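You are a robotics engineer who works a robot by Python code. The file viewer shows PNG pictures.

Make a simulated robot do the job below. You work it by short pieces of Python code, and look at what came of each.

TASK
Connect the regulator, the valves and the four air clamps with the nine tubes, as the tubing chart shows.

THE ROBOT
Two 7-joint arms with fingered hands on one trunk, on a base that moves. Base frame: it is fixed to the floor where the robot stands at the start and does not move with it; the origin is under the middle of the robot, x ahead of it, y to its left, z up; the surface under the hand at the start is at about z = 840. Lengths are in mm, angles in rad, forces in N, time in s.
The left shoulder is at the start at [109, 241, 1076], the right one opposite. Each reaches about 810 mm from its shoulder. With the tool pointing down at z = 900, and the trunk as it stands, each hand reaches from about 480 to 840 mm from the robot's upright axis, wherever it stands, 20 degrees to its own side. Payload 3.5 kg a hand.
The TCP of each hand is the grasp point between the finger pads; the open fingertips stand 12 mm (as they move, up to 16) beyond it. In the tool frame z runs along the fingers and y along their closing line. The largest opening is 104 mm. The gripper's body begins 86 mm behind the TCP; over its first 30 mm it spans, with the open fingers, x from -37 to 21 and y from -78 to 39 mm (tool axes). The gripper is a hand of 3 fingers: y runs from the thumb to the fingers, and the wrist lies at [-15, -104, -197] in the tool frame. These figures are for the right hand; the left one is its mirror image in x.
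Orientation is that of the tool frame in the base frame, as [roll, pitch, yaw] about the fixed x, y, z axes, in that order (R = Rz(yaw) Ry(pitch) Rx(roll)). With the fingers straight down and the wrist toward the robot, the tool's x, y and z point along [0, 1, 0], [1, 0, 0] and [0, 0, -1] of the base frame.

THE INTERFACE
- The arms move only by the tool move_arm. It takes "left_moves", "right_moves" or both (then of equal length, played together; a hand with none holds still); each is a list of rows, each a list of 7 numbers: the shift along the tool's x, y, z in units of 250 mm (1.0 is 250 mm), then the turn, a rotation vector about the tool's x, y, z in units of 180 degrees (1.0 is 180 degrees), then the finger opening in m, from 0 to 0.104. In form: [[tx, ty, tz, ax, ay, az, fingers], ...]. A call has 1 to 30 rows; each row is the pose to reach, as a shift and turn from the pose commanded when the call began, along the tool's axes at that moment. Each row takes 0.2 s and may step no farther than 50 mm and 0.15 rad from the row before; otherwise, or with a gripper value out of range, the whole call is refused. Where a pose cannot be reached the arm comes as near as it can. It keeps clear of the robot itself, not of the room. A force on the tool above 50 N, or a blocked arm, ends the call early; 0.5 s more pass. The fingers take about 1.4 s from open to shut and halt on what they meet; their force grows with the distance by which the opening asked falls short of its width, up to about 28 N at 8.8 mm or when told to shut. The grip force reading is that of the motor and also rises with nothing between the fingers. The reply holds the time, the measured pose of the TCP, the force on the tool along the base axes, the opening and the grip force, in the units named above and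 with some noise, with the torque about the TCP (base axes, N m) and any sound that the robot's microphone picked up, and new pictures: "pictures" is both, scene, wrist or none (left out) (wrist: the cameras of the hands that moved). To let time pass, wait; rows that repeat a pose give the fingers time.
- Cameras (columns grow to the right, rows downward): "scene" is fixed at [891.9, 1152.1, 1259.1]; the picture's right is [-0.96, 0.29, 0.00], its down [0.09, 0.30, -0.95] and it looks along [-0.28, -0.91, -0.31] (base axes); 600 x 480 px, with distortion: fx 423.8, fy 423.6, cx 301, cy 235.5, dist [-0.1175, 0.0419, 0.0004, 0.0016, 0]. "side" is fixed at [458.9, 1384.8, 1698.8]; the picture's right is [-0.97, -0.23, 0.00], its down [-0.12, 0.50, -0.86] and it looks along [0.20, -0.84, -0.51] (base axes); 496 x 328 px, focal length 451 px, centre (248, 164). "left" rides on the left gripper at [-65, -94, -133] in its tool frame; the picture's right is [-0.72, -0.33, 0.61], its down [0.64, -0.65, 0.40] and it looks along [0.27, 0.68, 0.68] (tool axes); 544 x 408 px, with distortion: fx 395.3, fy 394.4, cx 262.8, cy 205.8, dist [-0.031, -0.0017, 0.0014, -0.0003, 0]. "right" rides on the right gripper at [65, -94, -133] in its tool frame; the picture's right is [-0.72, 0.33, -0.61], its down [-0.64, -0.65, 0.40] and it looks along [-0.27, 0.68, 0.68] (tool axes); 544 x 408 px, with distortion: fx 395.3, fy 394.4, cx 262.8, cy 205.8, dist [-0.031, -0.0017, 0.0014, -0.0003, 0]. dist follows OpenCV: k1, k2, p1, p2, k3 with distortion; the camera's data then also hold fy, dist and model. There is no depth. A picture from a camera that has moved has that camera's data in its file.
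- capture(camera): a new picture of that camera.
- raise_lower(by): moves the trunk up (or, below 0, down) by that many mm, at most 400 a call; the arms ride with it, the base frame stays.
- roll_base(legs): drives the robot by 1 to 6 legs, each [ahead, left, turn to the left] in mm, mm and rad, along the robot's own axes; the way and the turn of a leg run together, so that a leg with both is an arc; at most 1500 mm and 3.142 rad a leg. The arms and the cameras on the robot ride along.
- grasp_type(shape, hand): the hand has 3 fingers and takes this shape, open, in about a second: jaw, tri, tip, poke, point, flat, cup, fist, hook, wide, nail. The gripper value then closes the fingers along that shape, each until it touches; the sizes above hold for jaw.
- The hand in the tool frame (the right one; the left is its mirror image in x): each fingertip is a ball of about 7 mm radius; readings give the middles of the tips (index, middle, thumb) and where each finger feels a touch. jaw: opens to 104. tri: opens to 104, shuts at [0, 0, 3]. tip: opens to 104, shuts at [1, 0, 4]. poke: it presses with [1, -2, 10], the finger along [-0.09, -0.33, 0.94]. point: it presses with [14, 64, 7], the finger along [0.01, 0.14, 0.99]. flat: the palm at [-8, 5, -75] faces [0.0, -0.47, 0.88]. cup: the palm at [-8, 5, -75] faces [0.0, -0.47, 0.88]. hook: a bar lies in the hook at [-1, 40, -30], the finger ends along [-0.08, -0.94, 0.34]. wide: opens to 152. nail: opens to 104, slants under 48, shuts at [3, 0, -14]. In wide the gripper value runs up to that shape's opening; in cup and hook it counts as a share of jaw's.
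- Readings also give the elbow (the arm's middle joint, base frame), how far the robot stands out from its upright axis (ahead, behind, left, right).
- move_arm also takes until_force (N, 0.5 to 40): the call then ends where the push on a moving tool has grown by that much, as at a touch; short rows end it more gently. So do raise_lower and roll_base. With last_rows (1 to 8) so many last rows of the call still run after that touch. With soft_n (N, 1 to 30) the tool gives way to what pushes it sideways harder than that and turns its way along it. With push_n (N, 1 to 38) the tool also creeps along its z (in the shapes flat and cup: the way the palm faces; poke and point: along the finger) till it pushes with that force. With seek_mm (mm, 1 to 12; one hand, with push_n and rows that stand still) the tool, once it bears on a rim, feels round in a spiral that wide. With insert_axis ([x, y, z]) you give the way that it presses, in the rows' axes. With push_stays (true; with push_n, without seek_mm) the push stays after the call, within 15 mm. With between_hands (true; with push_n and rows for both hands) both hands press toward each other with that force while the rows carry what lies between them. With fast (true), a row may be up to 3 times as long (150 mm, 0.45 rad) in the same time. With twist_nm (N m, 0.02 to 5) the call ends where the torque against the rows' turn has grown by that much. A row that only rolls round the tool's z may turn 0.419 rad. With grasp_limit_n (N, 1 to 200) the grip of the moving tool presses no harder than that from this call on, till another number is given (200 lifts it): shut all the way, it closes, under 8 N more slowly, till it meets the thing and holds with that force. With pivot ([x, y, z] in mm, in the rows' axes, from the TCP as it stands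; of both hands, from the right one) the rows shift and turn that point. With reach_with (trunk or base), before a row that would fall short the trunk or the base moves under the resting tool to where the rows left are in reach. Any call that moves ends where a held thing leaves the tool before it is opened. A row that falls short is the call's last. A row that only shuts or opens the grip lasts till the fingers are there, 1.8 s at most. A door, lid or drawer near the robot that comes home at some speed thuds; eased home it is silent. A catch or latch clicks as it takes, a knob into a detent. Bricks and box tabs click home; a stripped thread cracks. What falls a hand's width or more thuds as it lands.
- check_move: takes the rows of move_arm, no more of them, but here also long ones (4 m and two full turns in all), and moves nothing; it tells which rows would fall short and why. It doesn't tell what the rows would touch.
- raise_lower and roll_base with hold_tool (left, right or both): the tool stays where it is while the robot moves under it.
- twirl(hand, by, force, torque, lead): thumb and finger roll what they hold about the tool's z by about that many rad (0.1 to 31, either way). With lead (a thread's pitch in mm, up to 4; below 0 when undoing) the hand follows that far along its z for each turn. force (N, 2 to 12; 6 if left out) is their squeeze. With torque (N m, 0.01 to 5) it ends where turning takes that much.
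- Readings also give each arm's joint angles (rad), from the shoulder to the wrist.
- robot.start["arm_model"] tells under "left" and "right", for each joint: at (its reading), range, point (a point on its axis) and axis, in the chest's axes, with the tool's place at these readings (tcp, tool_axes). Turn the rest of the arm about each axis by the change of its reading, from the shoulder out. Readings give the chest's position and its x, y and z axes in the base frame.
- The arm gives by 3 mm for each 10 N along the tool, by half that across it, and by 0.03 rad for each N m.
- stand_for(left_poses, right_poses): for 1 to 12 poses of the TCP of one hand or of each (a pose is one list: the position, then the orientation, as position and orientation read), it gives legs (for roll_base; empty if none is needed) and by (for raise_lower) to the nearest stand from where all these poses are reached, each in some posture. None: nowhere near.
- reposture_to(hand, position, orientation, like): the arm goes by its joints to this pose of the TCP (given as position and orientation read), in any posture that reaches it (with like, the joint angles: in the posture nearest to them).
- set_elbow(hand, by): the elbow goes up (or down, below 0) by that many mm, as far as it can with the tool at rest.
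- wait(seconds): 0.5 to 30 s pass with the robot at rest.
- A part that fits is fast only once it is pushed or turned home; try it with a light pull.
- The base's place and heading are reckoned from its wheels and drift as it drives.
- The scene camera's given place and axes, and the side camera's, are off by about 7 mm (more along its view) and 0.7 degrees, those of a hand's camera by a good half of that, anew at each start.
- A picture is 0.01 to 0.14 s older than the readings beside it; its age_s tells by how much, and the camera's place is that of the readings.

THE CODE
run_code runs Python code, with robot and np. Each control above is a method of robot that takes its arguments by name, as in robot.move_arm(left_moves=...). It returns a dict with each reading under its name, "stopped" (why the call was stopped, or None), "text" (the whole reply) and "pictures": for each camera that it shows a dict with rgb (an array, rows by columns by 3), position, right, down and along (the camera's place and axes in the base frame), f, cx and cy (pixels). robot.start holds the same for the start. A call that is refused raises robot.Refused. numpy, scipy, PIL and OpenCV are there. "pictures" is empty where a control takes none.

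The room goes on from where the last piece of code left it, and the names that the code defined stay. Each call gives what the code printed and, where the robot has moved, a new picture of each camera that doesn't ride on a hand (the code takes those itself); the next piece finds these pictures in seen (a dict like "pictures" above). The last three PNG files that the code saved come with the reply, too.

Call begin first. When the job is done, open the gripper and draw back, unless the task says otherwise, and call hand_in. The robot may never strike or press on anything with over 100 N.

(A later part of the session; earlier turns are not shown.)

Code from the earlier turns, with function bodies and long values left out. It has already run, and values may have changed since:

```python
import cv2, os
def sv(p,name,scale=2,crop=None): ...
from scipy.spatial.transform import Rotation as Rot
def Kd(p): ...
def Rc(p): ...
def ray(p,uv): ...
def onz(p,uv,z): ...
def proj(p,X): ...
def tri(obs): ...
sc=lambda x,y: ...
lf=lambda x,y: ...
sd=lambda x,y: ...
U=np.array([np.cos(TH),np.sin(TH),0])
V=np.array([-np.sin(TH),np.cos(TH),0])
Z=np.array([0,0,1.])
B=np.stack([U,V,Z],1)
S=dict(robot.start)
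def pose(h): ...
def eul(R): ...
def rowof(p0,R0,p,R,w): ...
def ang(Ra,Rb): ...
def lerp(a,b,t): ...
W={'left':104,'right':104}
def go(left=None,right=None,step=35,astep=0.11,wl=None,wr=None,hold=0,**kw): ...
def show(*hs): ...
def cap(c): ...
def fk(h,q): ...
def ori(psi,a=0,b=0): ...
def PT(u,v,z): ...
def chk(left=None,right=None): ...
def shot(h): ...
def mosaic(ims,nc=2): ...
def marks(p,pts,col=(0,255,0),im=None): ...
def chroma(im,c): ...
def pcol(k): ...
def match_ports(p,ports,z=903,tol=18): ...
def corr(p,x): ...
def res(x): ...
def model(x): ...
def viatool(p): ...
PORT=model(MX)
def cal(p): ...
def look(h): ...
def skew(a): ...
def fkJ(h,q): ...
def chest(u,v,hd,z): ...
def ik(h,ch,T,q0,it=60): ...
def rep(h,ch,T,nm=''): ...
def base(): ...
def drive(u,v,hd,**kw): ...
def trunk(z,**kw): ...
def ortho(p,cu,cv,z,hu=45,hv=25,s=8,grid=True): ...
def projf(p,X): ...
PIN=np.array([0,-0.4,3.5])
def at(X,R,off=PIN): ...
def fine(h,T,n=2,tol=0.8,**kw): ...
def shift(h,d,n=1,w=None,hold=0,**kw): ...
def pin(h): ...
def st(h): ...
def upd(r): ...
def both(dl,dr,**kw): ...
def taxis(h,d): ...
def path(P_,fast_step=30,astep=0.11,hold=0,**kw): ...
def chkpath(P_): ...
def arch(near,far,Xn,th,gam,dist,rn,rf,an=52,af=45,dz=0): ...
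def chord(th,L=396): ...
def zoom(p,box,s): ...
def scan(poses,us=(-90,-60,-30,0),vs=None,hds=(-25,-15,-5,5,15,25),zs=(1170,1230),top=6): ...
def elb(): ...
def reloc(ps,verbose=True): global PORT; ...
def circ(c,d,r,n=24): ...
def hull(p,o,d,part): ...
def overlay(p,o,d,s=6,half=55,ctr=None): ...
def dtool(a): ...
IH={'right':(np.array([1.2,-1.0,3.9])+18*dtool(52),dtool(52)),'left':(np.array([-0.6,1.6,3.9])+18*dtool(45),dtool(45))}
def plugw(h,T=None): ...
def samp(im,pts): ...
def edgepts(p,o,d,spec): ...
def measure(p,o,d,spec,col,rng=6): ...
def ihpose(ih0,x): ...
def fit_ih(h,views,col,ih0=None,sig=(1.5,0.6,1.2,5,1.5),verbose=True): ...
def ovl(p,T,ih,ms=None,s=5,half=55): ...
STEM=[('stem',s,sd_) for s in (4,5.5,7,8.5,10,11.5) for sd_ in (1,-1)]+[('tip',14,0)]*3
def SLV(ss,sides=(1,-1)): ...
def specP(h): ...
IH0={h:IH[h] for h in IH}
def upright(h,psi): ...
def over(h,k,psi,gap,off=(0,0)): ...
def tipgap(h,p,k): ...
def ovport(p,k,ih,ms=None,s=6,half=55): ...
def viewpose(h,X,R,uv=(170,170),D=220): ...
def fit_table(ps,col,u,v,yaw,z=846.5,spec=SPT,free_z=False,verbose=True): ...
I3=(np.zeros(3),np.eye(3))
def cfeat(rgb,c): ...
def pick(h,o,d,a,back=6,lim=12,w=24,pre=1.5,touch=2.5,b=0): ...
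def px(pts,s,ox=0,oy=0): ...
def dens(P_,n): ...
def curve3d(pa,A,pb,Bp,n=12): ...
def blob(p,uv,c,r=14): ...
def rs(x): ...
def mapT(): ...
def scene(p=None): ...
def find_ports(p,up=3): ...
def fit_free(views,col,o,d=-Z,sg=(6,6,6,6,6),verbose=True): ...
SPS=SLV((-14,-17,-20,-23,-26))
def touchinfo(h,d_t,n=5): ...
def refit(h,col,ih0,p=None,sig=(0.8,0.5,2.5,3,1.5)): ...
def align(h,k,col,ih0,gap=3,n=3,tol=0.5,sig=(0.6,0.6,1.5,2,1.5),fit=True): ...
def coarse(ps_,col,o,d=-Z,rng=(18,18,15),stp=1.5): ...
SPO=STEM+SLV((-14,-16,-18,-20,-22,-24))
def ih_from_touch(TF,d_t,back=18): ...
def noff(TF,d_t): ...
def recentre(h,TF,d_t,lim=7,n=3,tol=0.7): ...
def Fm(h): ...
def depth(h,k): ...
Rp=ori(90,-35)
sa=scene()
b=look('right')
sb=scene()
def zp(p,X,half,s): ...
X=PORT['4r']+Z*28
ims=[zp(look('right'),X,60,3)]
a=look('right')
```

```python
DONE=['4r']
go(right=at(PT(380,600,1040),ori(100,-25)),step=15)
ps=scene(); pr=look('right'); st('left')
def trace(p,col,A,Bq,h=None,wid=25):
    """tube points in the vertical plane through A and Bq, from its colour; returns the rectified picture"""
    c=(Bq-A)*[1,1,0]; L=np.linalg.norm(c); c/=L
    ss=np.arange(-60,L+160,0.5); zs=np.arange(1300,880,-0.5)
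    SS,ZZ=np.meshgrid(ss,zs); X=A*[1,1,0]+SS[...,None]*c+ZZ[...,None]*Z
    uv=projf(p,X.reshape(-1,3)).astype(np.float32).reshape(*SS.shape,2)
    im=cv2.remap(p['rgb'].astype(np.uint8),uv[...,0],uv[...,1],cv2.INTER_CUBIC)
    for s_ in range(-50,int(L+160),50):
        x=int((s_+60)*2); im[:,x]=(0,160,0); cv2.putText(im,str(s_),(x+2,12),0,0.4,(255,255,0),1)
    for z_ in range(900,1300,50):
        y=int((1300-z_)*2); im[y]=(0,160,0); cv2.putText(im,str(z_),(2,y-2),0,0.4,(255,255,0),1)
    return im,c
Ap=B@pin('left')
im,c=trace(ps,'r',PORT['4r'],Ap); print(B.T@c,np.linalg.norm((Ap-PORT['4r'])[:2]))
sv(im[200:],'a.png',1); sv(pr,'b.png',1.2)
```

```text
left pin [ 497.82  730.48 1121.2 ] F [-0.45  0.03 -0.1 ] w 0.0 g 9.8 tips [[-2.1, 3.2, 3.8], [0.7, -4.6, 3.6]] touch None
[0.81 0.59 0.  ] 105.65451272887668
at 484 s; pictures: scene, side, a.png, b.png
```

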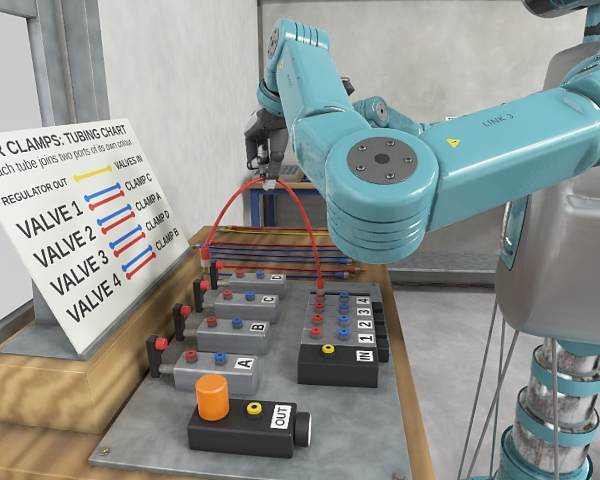

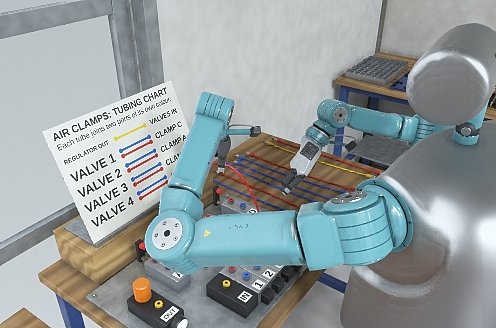

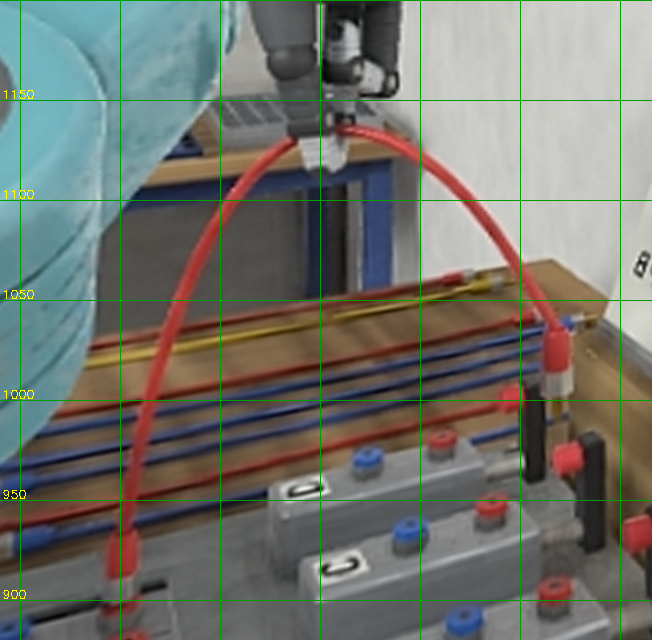

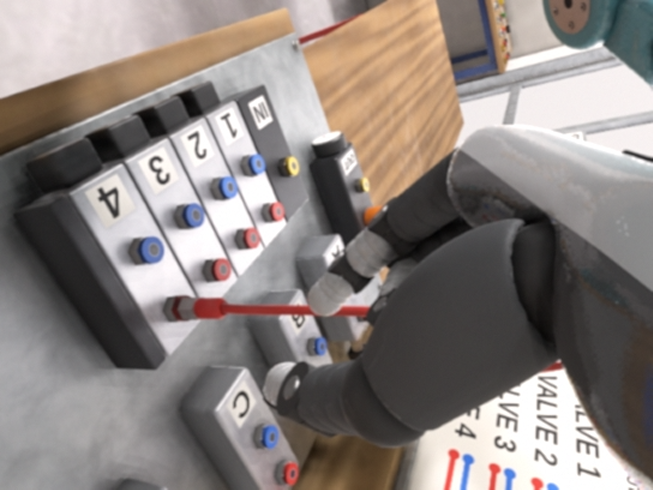

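```python
ch=chest(-20,720,5,1262)
rep('right',ch,at(PT(497,730,1125),ori(126,-20)),'hold'); rep('right',ch,at(PT(465,706,1104),ori(126,-35)),'take')
rep('left',ch,at(PT(497,730,1121),ori(-46,0)),'hold');rep('left',ch,at(PT(535,757,1110),ori(-46,-15)),'slide'); rep('left',ch,at(PT(591,787,925),ori(-90,42)),'ins')
drive(-20,720,5,hold_tool='both'); st('left'); st('right'); elb(); show()
```

```text
hold right err 0 marg 0.57 j6 q [ 1.46  0.4  -1.04  1.4   1.79 -1.44 -1.27] elb [ 346.  414. 1217.] wr [ 514.  614. 1319.]
  take right err 0 marg 0.67 j4 q [ 1.25  0.66 -0.97  1.85  1.68 -1.18 -1.28] elb [ 306.  340. 1175.] wr [ 443.  561. 1277.]
  hold left err 0 marg 0.70 j2 q [ 1.6   0.3  -1.29  1.56  1.28 -1.23  0.37] elb [ 303. 1051. 1251.] wr [ 436.  815. 1322.]
  slide left err 0 marg 0.67 j2 q [ 1.48  0.27 -1.11  1.23  1.49 -1.25  0.06] elb [ 302. 1046. 1220.] wr [ 511.  878. 1300.]
  ins left err 0 marg 0.75 j2 q [ 1.03  0.35 -1.14  1.32  1.08 -0.66 -1.14] elb [ 248. 1064. 1097.] wr [ 468.  891. 1084.]
base [-20.7 718.8   5.4]
left pin [ 495.68  730.9  1122.3 ] F [ 0.57  0.45 -1.5 ] w 0.0 g 10.5 tips [[-2.1, 3.2, 3.8], [0.7, -4.6, 3.6]] touch None
right pin [ 379.44  598.7  1038.93] F [-0.79 -0.98  0.3 ] w 28.4 g 0.1 tips [[-0.1, 21.1, 4.1], [0.5, -20.6, 3.2]] touch None
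elbows [ 295.85 1020.61 1188.8 ] [ 202.61  236.   1175.5 ]
left uvz [ 495.96  730.61 1125.8 ] z [-0. -0. -1.] y [ 0.7  -0.72 -0.  ] F [ 0.57  0.45 -1.5 ] w 0.0 g 10.5 q [ 1.37  0.18 -0.95  1.55  1.05 -1.49  0.25]
right uvz [ 377.92  598.8  1042.1 ] z [ 0.42  0.08 -0.91] y [-0.18  0.98  0.01] F [-0.79 -0.98  0.3 ] w 28.4 g 0.1 q [ 0.99  1.11 -0.94  2.35  1.4  -1.   -0.69]
at 490 s; pictures: scene, side
```

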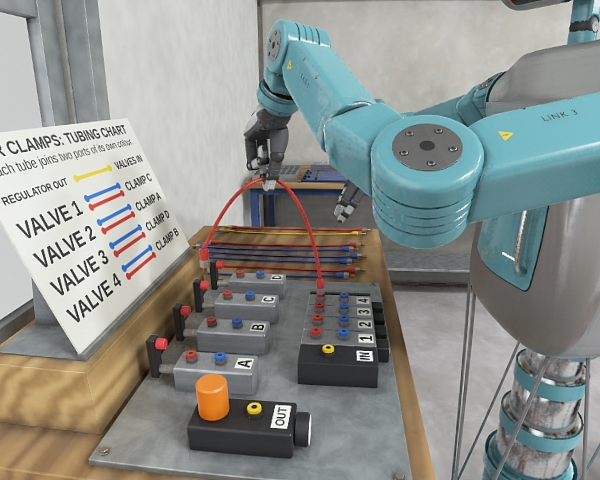

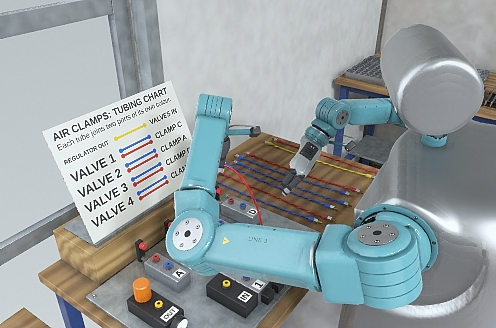

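```python
pr=look('right'); reloc([pr])
Ap=B@pin('left'); c=(Ap-PORT['4r'])*[1,1,0]; c/=np.linalg.norm(c)
Tp=PORT['4r']*[1,1,0]+c*58+Z*1102; Rt=ori(126,-38); zt=Rt[:,2]
print(B.T@Tp,B.T@zt,chk(right=[at(Tp-zt*45,Rt),at(Tp+zt*16,Rt)])[:100])
go(right=at(Tp-zt*45-V*25,Rt),wr=40,step=20)
go(right=at(Tp-zt*25,Rt),step=15)
a=look('right')
go(right=at(Tp+zt*16,Rt),step=8,until_force=4)
b=look('right'); ps=scene()
sv(np.hstack([zoom(a,(120,120,420,400),2),zoom(b,(120,120,420,400),2),zoom(ps,(220,110,360,250),4)]),'a.png',1)
```

```text
map shift [-6.06  5.6 ] mrad 6.4
  right {'1r': [-0.1, -0.1], '2r': [-0.1, -0.1], '3r': [0.0, 0.0], 'Cr': [0.1, -0.0], '1b': [-0.1, -0.1], '2b': [0.0, 0.2], '3b': [0.0, 0.0], '4b': [0.1, 0.1], 'Cb': [0.2, 0.1]}
[ 457.33  700.71 1102.  ] [ 0.5   0.36 -0.79] every row is in reach
right fingertips at the last pose, as now bent (base frame): [[696.0, 496.0, 1
at 500 s; pictures: scene, side, a.png
```

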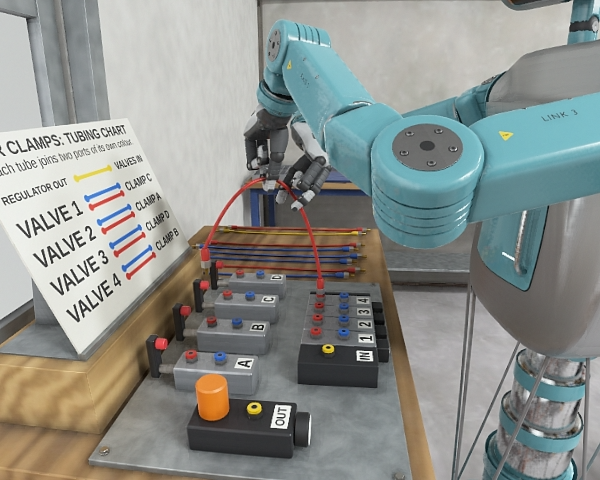

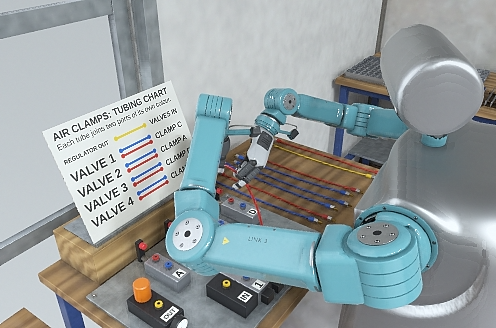

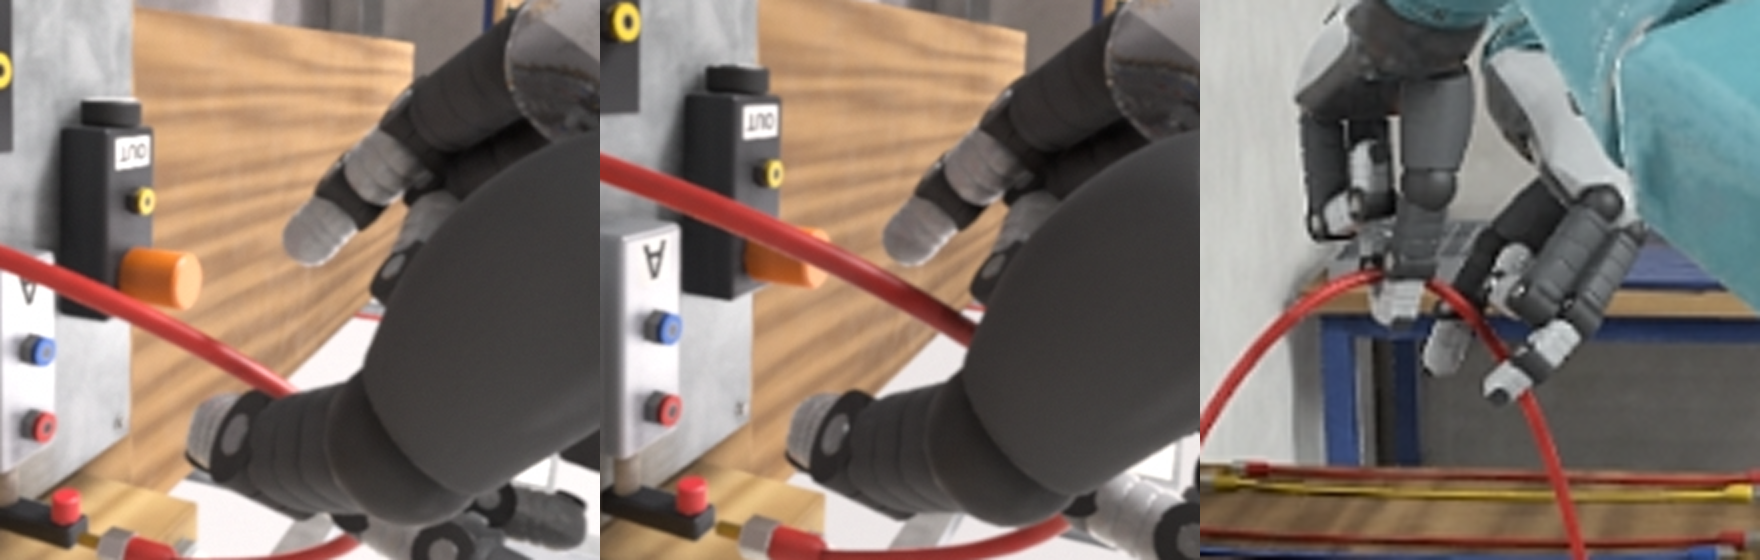

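```python
upd(robot.move_arm(right_moves=[[0,0,0,0,0,0,0]]*2,grasp_limit_n=10)); W['right']=0; st('right')
P0=PORT['4r']*[1,1,0]
PP=[{'right':at(P0+c*85+Z*1112,ori(126,-28)),'left':at(P0+c*130+Z*1124,ori(-52,-8))},{'right':at(P0+c*110+Z*1124,ori(126,-18)),'left':at(P0+c*155+Z*1122,ori(-54,-15))}]
print(chkpath(PP)); path(PP,fast_step=6,astep=0.05)
a=scene()
shift('left',[0,0,0],w=40,hold=2)
shift('left',Z*45+c*20,n=6)
b=scene()
sv(np.hstack([zoom(a,(170,100,370,330),3),zoom(b,(170,100,370,330),3)]),'a.png',1)
```

```text
right pin [ 464.85  707.99 1090.46] F [-0.05 -0.67  0.4 ] w 0.2 g 7.2 tips [[1.3, 3.9, 4.2], [0.5, -5.7, 4.1]] touch None
['every row is in reach', 'left fingertips at the last pose, as now bent (base frame): [[782.0, 494.0, 1121.0], [806.0, 505.0, 1178.0], [782.0, 502.0, 1122.0]]']
>> heard: pop
at 510 s; pictures: scene, side, a.png
```

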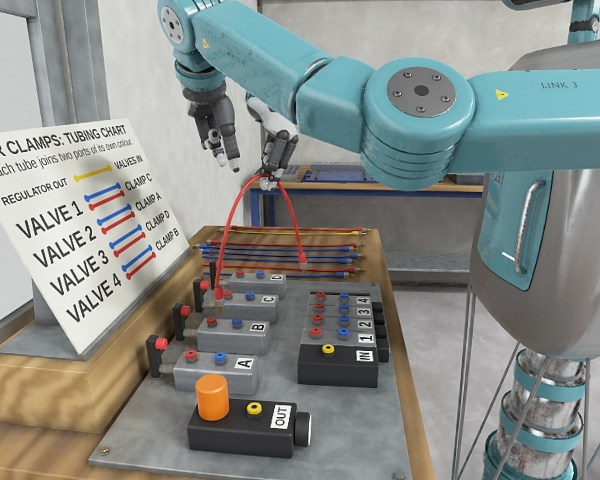

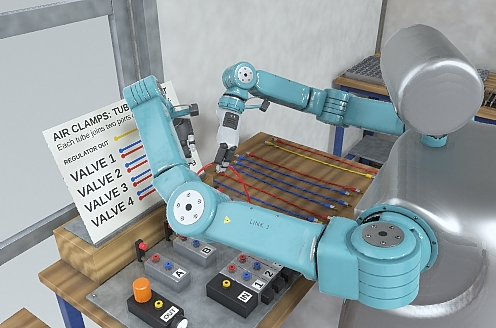

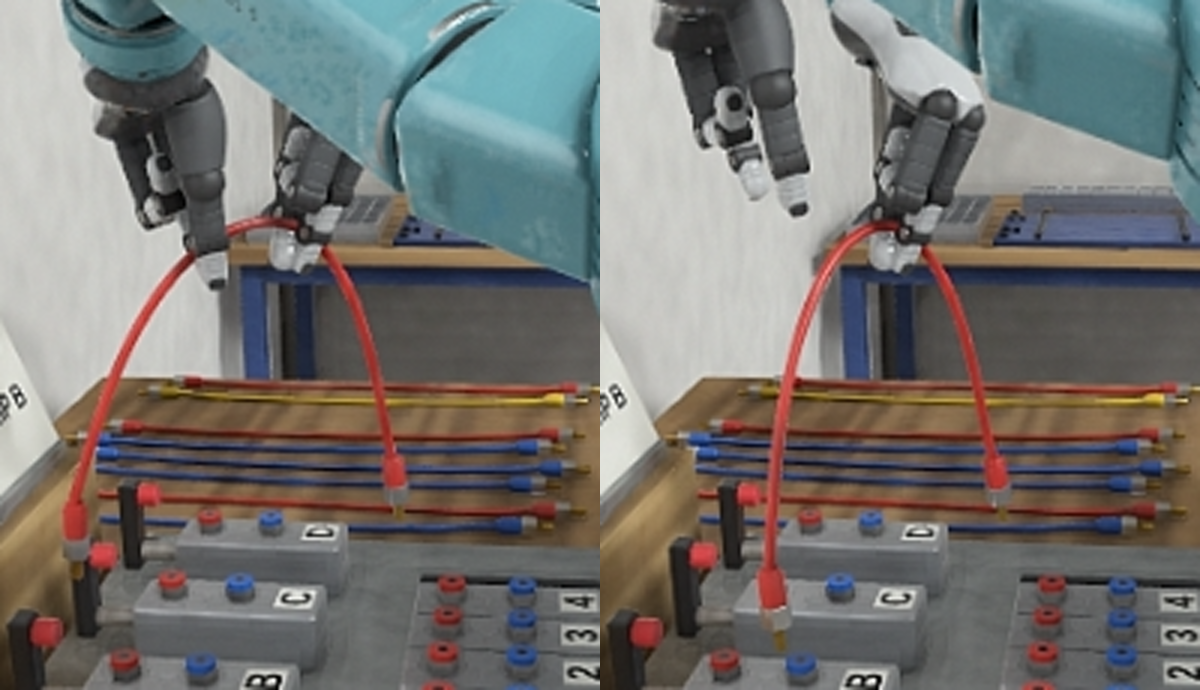

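```python
DONE=[]
shift('right',Z*75+U*10,n=10); st('right')
LG=ori(-90,42)
go(left=at(PT(560,900,1170),ori(-70,10)),step=20,wl=30)
go(left=at(PT(520,840,1050),LG),step=20)
upd(robot.wait(seconds=8))
a=look('left'); ps=scene(); elb()
sv(np.hstack([cv2.resize(a['rgb'].astype(np.uint8),(800,600)),zoom(ps,(150,100,350,300),3)]),'a.png',1)
```

```text
right pin [ 508.06  733.97 1200.38] F [ 0.32  0.78 -0.3 ] w 0.2 g 9.7 tips [[9.6, -0.1, 3.6], [0.7, -5.0, 3.7]] touch None
left off by 4.4 0.011
left off by 3.5 0.005
elbows [ 208.52 1129.8  1107.9 ] [ 353.77  445.17 1266.  ]
at 528 s; pictures: scene, side, a.png
```

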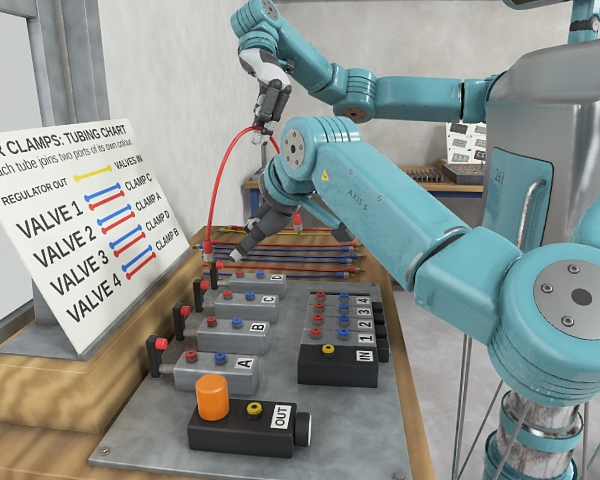

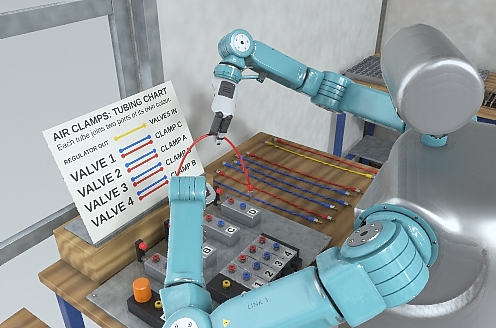

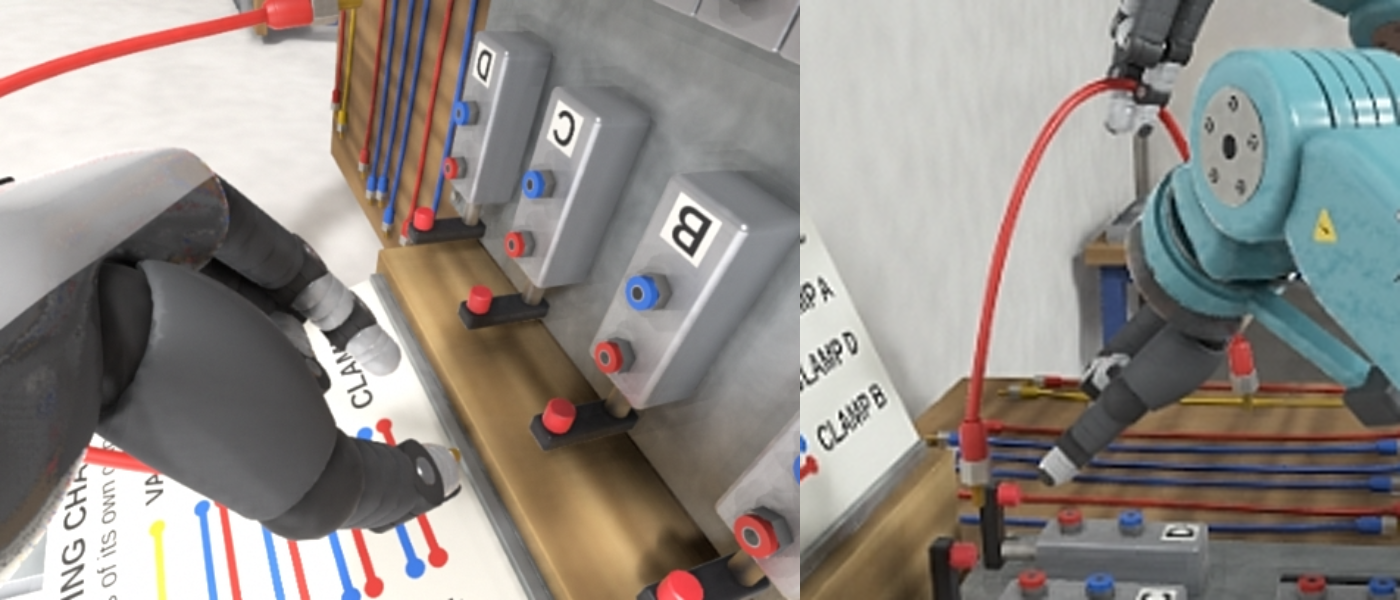

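```python
def Rz(a): return Rot.from_euler('z',a,degrees=True).as_matrix()
def fwd(R):
    f=R[:,2]*[1,1,0]; return f/np.linalg.norm(f)
def settle(t=3): upd(robot.wait(seconds=t))
def locate(h,col,guess,R,yaw2=30,rng=(25,25,25),use_scene=False,back=42,up=42):
    """guess: hex front of the hanging plug; two views by hand h"""
    ps_=[]
    for Ri in (Rz(yaw2)@R,R):
        go(**{h:at(guess+Z*(16+up)-fwd(Ri)*back-Ri[:,1]*22,Ri)},step=12,astep=0.07)
        settle(2); ps_.append(look(h))
    o=coarse(ps_,col,guess,rng=rng,stp=2.0)
    views=[(p,SPO) for p in ps_]
    if use_scene: views.append((scene(),SPS))
    (o,d),ms=fit_free(views,col,o,sg=(3,3,3,4,4))
    ims=[ovl(p,I3,(o,d),m,4,55) if p['f']<400 else ovl(p,I3,(o,d),m,11,20) for (p,_),m in zip(views,ms)]
    return o,d,ims,ps_
o0,v0=ray(ps,px([(975,483)],3,800)[0]+[150,100]); g=o0+v0*((800-o0@V)/(v0@V)); print(B.T@g)
o,d,ims,ps_=locate('left','r',g,LG,yaw2=-30,use_scene=True)
sv(np.hstack(ims),'a.png',1); sv(mosaic(ps_),'b.png',1)
```

```text
[ 581.3   800.   1015.21]
left off by 3.4 0.007
coarse [ 572.3   825.   1024.21] score 9.1
plug [ 569.44  829.21 1030.3 ] dir [ 0.01  0.01 -1.  ] pts [22, 23, 9] rms 0.38 sd [0.06 0.13 0.27 0.35 0.44]
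at 537 s; pictures: scene, side, a.png, b.png
```

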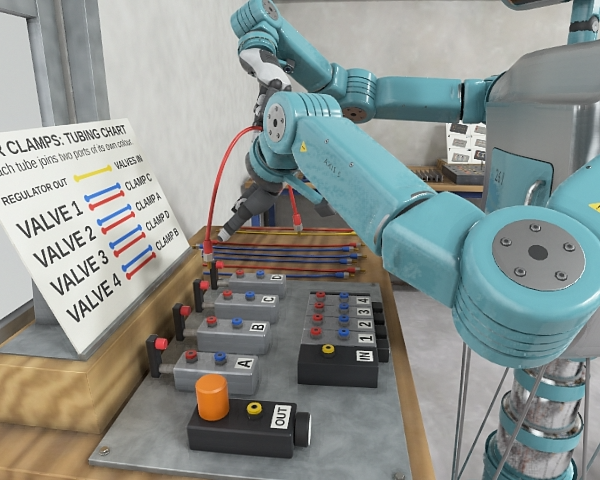

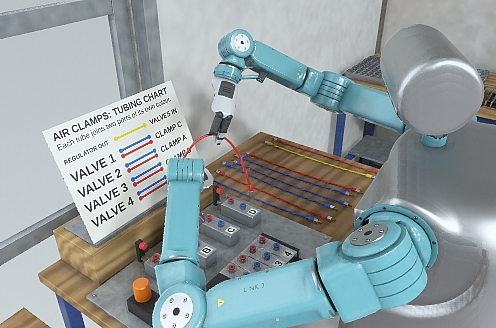

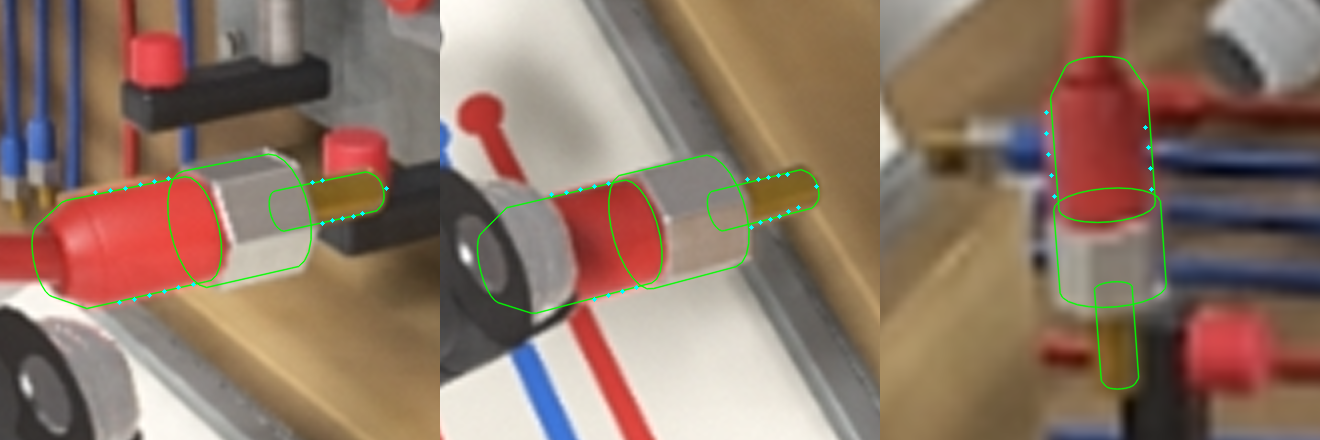

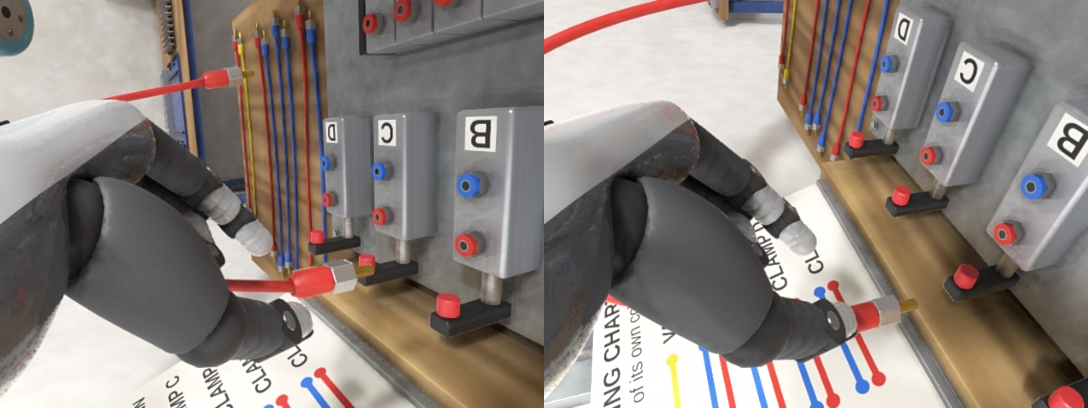

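```python
def close(h,lim,n=2):
    W[h]=0; return upd(robot.move_arm(**{h+'_moves':[[0,0,0,0,0,0,0]]*n},grasp_limit_n=lim))
def recentre(h,TF,d_t,lim=7,n=4,lo=-0.5,hi=1.1):
    for i in range(n+1):
        if TF is None: return None
        e,nn=noff(TF,d_t); print(' offset',round(e,2))
        if lo<e<hi or i==n: break
        shift(h,[0,0,0],w=22,hold=1)
        shift(h,pose(h)[1]@nn*(e-0.3)*-1*(-1)*(1 if False else 1)*0.8*(1),n=2); settle(3)
        close(h,lim); TF=touchinfo(h,d_t,4)
    return TF
def grab(h,col,o,d,R,back=20):
    Xp=o-d*back; f=fwd(R); W[h]=30
    go(**{h:at(Xp-f*32,R)},step=10)
    go(**{h:at(Xp-f*8,R)},step=6)
    fine(h,at(Xp+f*0.3,R),step=4,tol=0.7); settle(2)
    close(h,7)
    p,Rm=pose(h); d_t=Rm.T@d; d_t[1]=0; d_t/=np.linalg.norm(d_t)
    TF=recentre(h,touchinfo(h,d_t,4),d_t)
    if TF is None: return None
    close(h,10)
    ih0=ih_from_touch(TF,d_t,back)
    IH[h],m,p=refit(h,col,ih0,sig=(0.6,0.5,2.5,3,1.5))
    return ovl(p,p['tool'],IH[h],m[0],5)
im=grab('left','r',o,d,LG)
sv(im,'a.png',1)
```

```text
left off by 3.1 0.005
touch [[-1.0, 4.6, 4.3], [-1.2, -8.1, 2.5]] tips [[-1.2, 9.9, 5.7], [0.5, -15.0, 3.1]] | n of touch [0.22 1.6 ] n of tips [-0.57 -0.11] gap 24.9 g 7.0
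 offset 1.44
touch [[0.1, 8.0, 3.5], [0.9, -4.5, 3.6]] tips [[0.4, 13.8, 3.4], [-0.1, -11.7, 2.2]] | n of touch [-0.02 -0.79] n of tips [-0.23  0.94] gap 25.5 g 7.0
 offset -0.79
touch [[0.0, 6.1, 4.1], [-0.7, -8.4, 2.8]] tips [[-0.6, 9.8, 3.9], [0.3, -13.9, 3.4]] | n of touch [-0.38  1.  ] n of tips [ 0.18 -0.16] gap 23.7 g 7.1
 offset 0.4
left fit n,y,s,piv,yaw,bias [ 0.37 -0.4  -1.58 11.13 -1.42  0.09  0.5 ] pts [11] rms px 0.28
at 567 s; pictures: scene, side, a.png
```

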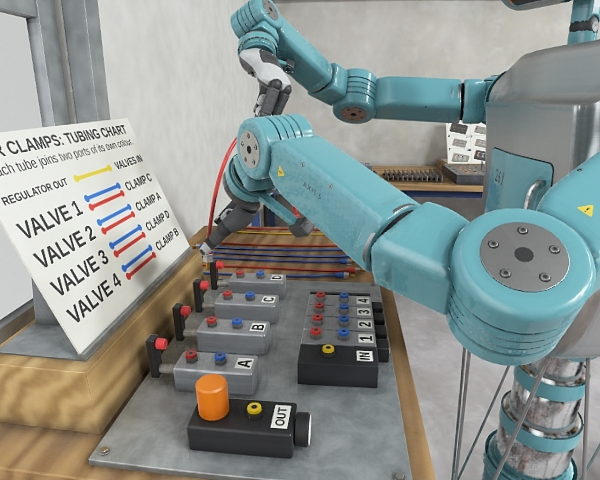

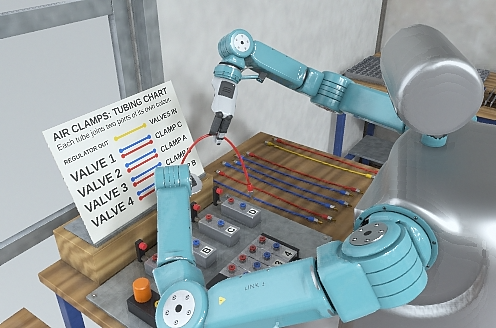

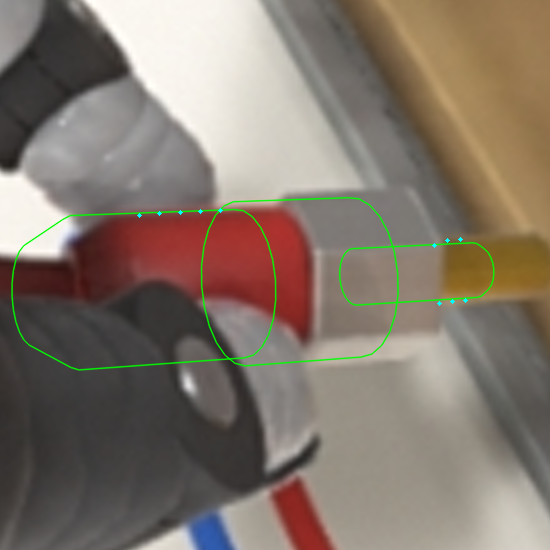

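```python
def coarse_ih(p,col,ih0):
    im=p['rgb'].astype(float); fc=np.clip(chroma(im,col)/45,0,1); fs=np.clip((cfeat(im,'s')*300-30)/25,0,1)*(np.abs(im[...,0]-im[...,1])<0.42*im[...,0]); fg=np.clip(1.3-(im.max(2)-im.min(2))/45,0,1)
    T=p['tool']; best=(-9,None); side=1 if p['hand']=='left' else -1
    for s in np.arange(-9,9.1,0.75):
      for pv in np.arange(-21,21.1,1.5):
        o,d=ihpose(ih0,[0,0,s,pv,0]); o=T[0]+T[1]@o; d=T[1]@d
        w=o-p['position']; w/=np.linalg.norm(w); e=np.cross(d,w); e/=np.linalg.norm(e); e*=side
        L=[(fs,a,l,1.) for a in (4,8,12.5) for l in (-1.5,1.5)]+[(fs,a,l,-.7) for a in (6,11) for l in (-4.3,4.3)]+[(fs,17,0,-1.5),(fs,0,0,-1.5),(fg,-1,0,1),(fg,-7,2,1),(fc,-7,2,-1.5),(fc,-13,2,1.5),(fc,-15,4.5,1)]
        uv=projf(p,np.array([o+d*a+e*l for _,a,l,_ in L])); iu=np.round(uv).astype(int)
        sc_=sum(wt*f[v,u] for (f,_,_,wt),(u,v) in zip(L,iu))-0.002*pv*pv-0.003*s*s
        if sc_>best[0]: best=(sc_,s,pv)
    print(' coarse in hand',np.round(best,1)); return ihpose(ih0,[0,0,best[1],best[2],0])
def refit(h,col,ih0,p=None,sig=(0.6,0.5,2,4,2),ps=None):
    p=p or look(h); i1=coarse_ih(p,col,ih0)
    views=[(p,p['tool'],specP(h))]+([(ps,p['tool'],STEM[:-3])] if ps is not None else [])
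    ih,m=fit_ih(h,views,col,i1,sig); return ih,m,p
d_t=dtool(48)*[-1,1,1]; TF=touchinfo('left',d_t,4); ih0=ih_from_touch(TF,d_t,20)
ps=scene(); IH['left'],m,p=refit('left','r',ih0)
print(IH['left'],B.T@plugw('left')[1])
sv(np.hstack([ovl(p,p['tool'],IH['left'],m[0],5),ovl(ps,p['tool'],IH['left'],None,11,25)]),'a.png',1)
```

```text
touch [[0.2, 5.9, 4.1], [0.1, -8.2, 3.1]] tips [[-0.6, 9.8, 3.9], [-0.4, -12.9, 3.2]] | n of touch [-0.6   0.18] n of tips [0.18 0.5 ] gap 22.7 g 10.7
 coarse in hand [ 7.4  6.  13.5]
left fit n,y,s,piv,yaw,bias [ 0.33 -0.27  0.07  0.4  -0.14 -0.27  0.39] pts [20] rms px 0.25
(array([-12.91,  -1.45,  26.11]), array([-0.47, -0.  ,  0.88])) [ 0.24  0.   -0.97]
at 569 s; pictures: scene, side, a.png
```

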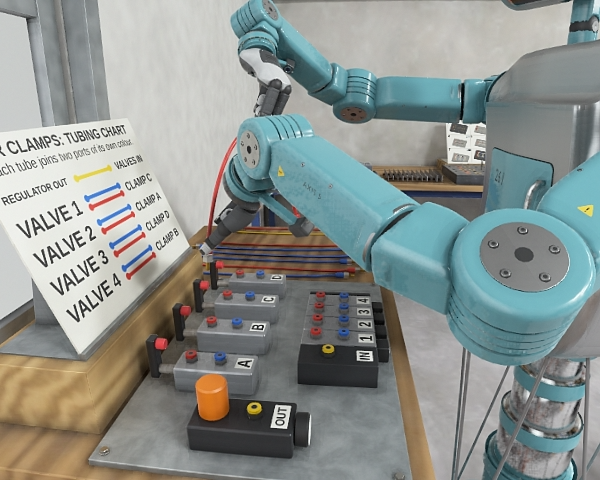

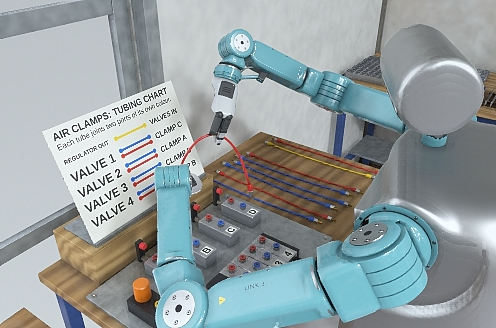

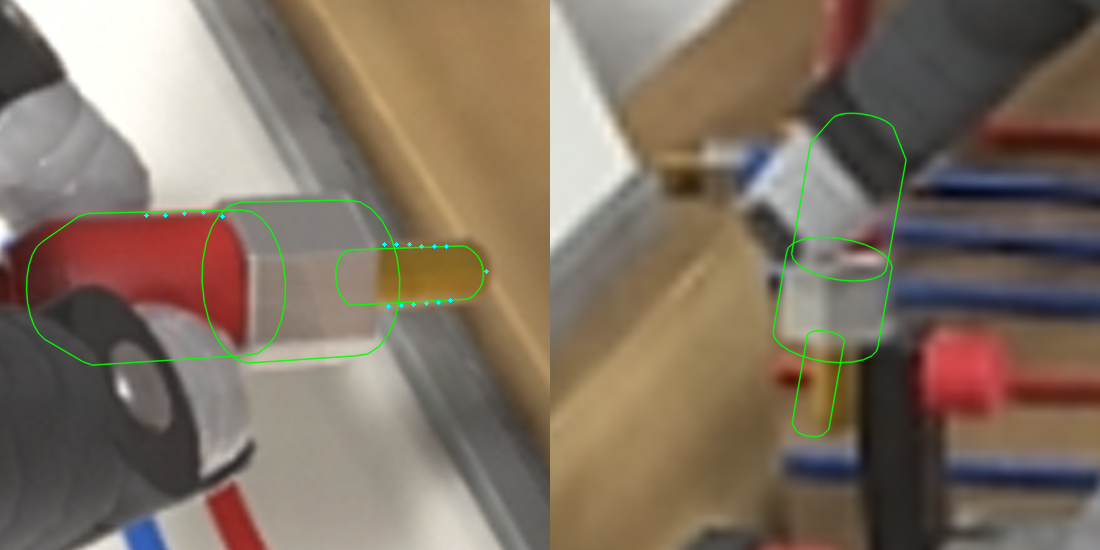

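```python
def softclose(h,lim=7):
    shift(h,[0,0,0],w=17,hold=1); settle(2.5); close(h,5); 
    if lim>5: close(h,lim,1)
def recentre(h,TF,d_t,lim=7,n=4,lo=-0.6,hi=1.2):
    for i in range(n+1):
        if TF is None: return None
        e,nn=noff(TF,d_t); print(' offset',round(e,2))
        if lo<e<hi or i==n: break
        shift(h,[0,0,0],w=17,hold=1)
        shift(h,pose(h)[1]@nn*(e-0.3)*0.7,n=2); settle(3)
        close(h,5); close(h,lim,1); TF=touchinfo(h,d_t,4)
    return TF
shift('left',[0,0,0],w=30,hold=1); settle(6)
a=look('left'); ps=scene()
o=coarse([a],'r',o,rng=(3,8,8),stp=1.)
(o,d),ms=fit_free([(a,SPO),(ps,STEM[:-3])],'r',o,sg=(1.5,3,3,2,2))
pp,R=a['tool']; print('in tool',R.T@(o-15*d-pp)-PIN)
sv(np.hstack([ovl(a,I3,(o,d),ms[0],5),ovl(ps,I3,(o,d),ms[1],11,25)]),'a.png',1)
```

```text
coarse [ 566.44  829.21 1024.3 ] score 12.4
plug [ 570.81  831.69 1023.96] dir [ 0.14  0.1  -0.98] pts [20, 11] rms 0.46 sd [1.02 1.72 2.98 3.55 3.3 ]
in tool [-7.71 -1.34 10.46]
at 578 s; pictures: scene, side, a.png
```

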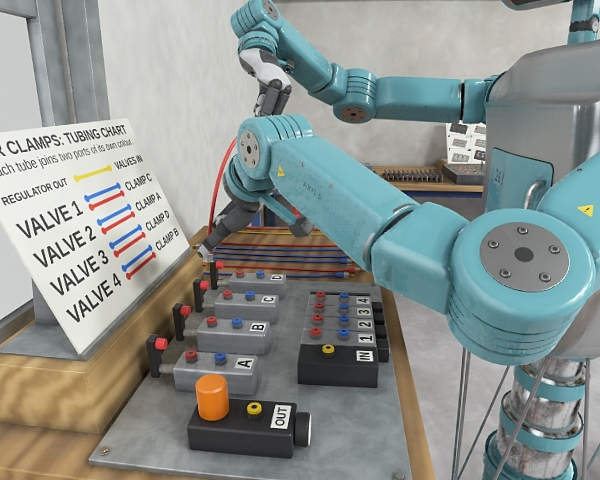

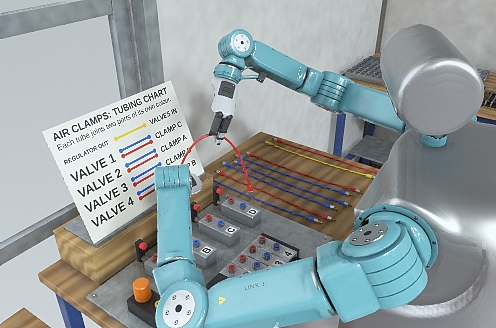

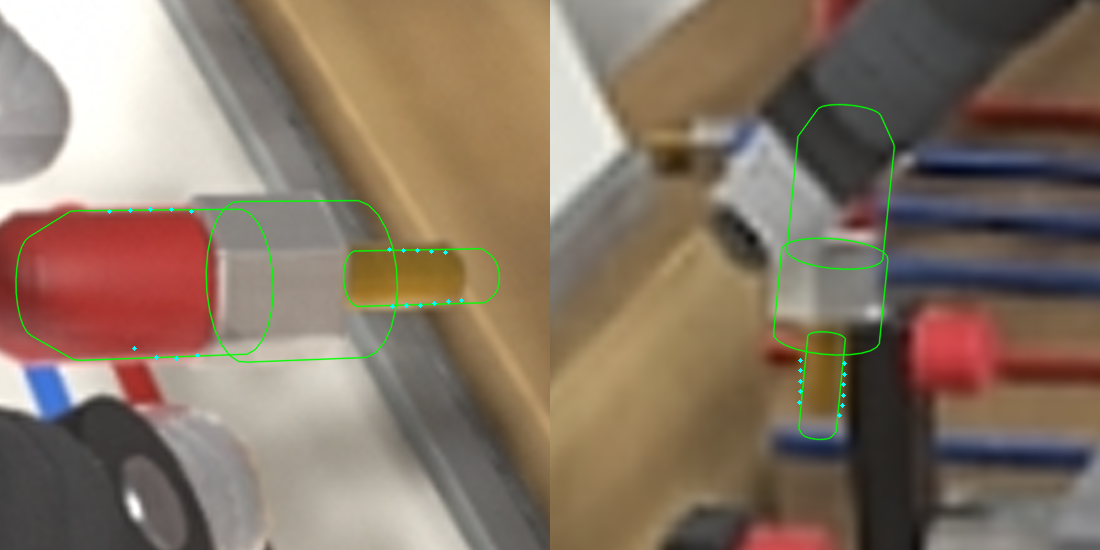

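```python
shift('left',-U*35,n=5)
g=PT(569,832,1029)
o,d,ims,ps_=locate('left','r',g,LG,yaw2=-30,rng=(12,12,8))
(o,d),ms=fit_free([(p,SPO) for p in ps_],'r',o,d,sg=(3,3,3,10,10))
sv(np.hstack([ovl(p,I3,(o,d),m,5) for p,m in zip(ps_,ms)]),'a.png',1)
```

```text
coarse [ 571.  826. 1025.] score 10.9
plug [ 570.98  830.03 1027.52] dir [ 0.07  0.17 -0.98] pts [27, 27] rms 0.3 sd [0.08 0.18 0.23 0.44 0.62]
plug [ 570.89  830.09 1027.63] dir [ 0.06  0.17 -0.98] pts [27, 27] rms 0.31 sd [0.08 0.18 0.23 0.43 0.59]
at 588 s; pictures: scene, side, a.png
```

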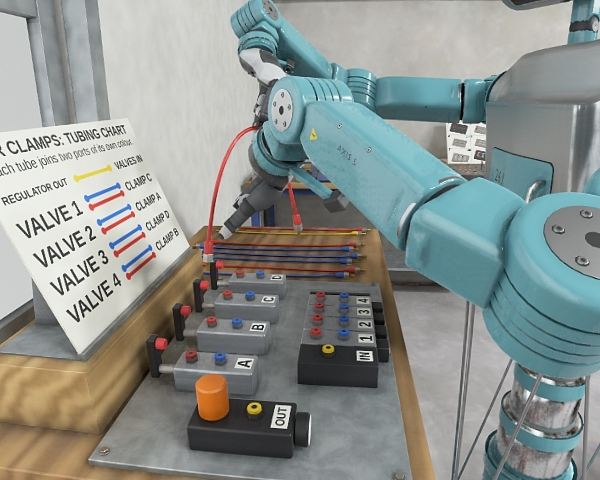

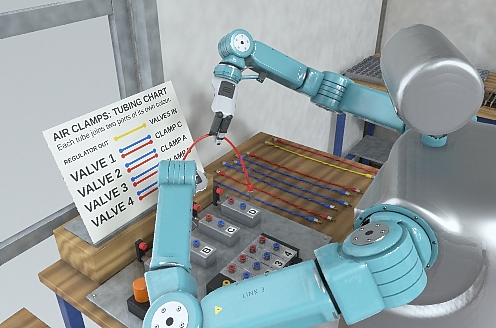

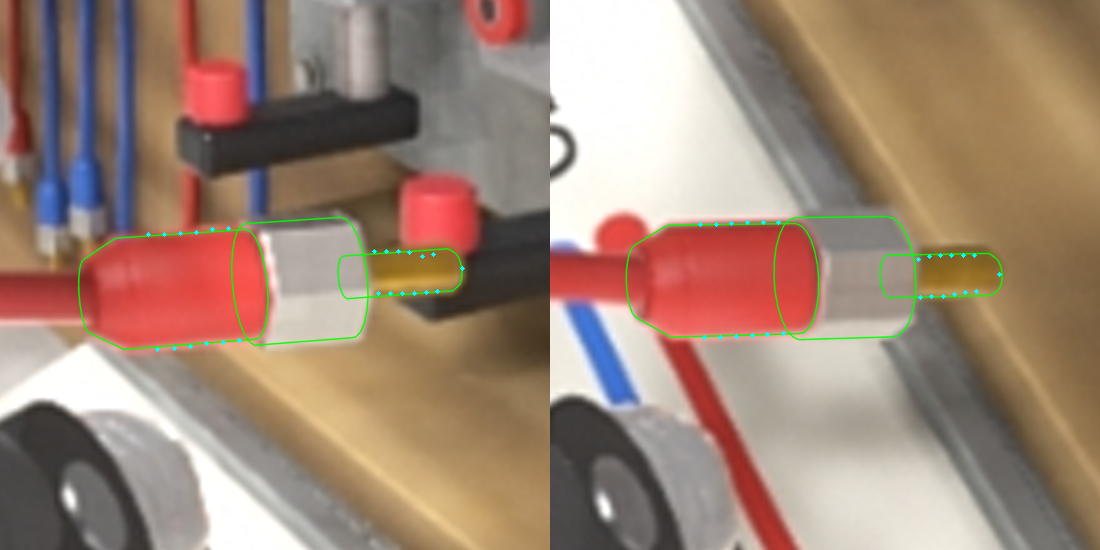

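```python
def rot_to(a,b):
    ax=np.cross(a,b); s=np.linalg.norm(ax)
    return np.eye(3) if s<1e-9 else Rot.from_rotvec(ax/s*np.arctan2(s,a@b)).as_matrix()
def grab(h,col,o,d,R0,back=16):
    R=rot_to(-Z,d)@R0; Xp=o-d*back; f=R[:,2]-d*(R[:,2]@d); f/=np.linalg.norm(f); W[h]=30
    go(**{h:at(Xp-f*32,R)},step=10,astep=0.07)
    go(**{h:at(Xp-f*8,R)},step=6)
    fine(h,at(Xp+f*0.3,R),step=4,tol=0.7); settle(1)
    softclose(h,7)
    p,Rm=pose(h); d_t=Rm.T@d; d_t[1]=0; d_t/=np.linalg.norm(d_t)
    TF=recentre(h,touchinfo(h,d_t,4),d_t)
    if TF is None: return None
    close(h,10)
    IH0[h]=ih_from_touch(TF,d_t,back)
    return inhand(h,col)
def coarse_ih(p,col,ih0):
    im=p['rgb'].astype(float); fc=np.clip(chroma(im,col)/45,0,1); fs=np.clip((cfeat(im,'s')*300-30)/25,0,1)*(np.abs(im[...,0]-im[...,1])<0.42*im[...,0]); fg=np.clip(1.3-(im.max(2)-im.min(2))/45,0,1)
    T=p['tool']; best=(-9,None); side=1 if p['hand']=='left' else -1
    for s in np.arange(-7.5,7.6,0.75):
      for pv in np.arange(-15,15.1,1.5):
        o,d=ihpose(ih0,[0,0,s,0,pv]); o=T[0]+T[1]@o; d=T[1]@d
        w=o-p['position']; w/=np.linalg.norm(w); e=np.cross(d,w); e/=np.linalg.norm(e); e*=side
        L=[(fs,a,l,1.) for a in (4,8,12.5) for l in (-1.5,1.5)]+[(fs,a,l,-.7) for a in (6,11) for l in (-4.3,4.3)]+[(fs,17,0,-1.5),(fs,0,0,-1.5),(fg,-1,0,1),(fg,-7,2,1),(fc,-7,3,-1.5),(fc,-13,3.5,1.5),(fc,-15,4.5,1)]
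        uv=projf(p,np.array([o+d*a+e*l for _,a,l,_ in L])); iu=np.round(uv).astype(int)
        sc_=sum(wt*f[v,u] for (f,_,_,wt),(u,v) in zip(L,iu))-0.002*pv*pv-0.003*s*s
        if sc_>best[0]: best=(sc_,s,pv)
    print(' coarse in hand',np.round(best,1)); return ihpose(ih0,[0,0,best[1],0,best[2]])
def inhand(h,col,p=None):
    IH[h],m,p=refit(h,col,IH0[h],p,sig=(0.6,0.5,2,2,3))
    return ovl(p,p['tool'],IH[h],m[0],5)
im=grab('left','r',o,d,LG); ps=scene(); print(IH0['left'],IH['left'])
sv(np.hstack([im,ovl(ps,pose('left'),IH['left'],None,11,25)]),'a.png',1)
```

```text
left off by 3.3 0.006
left off by 3.0 0.006
touch [[-2.0, 4.7, 4.2], [-1.2, -8.2, 2.8]] tips [[-1.4, 9.5, 3.5], [-0.1, -13.8, 3.5]] | n of touch [1.03 1.38] n of tips [1.04 0.07] gap 23.3 g 7.5
 offset 1.19
 coarse in hand [8.2 0.  1.5]
left fit n,y,s,piv,yaw,bias [-0.71  0.8  -0.46  0.59 -1.57  0.38  0.1 ] pts [20] rms px 0.27
(array([-12.94,  -1.71,  14.81]), array([-0.67,  0.  ,  0.74])) (array([-13.02,  -0.95,  14.11]), array([-0.66, -0.  ,  0.75]))
at 603 s; pictures: scene, side, a.png
```

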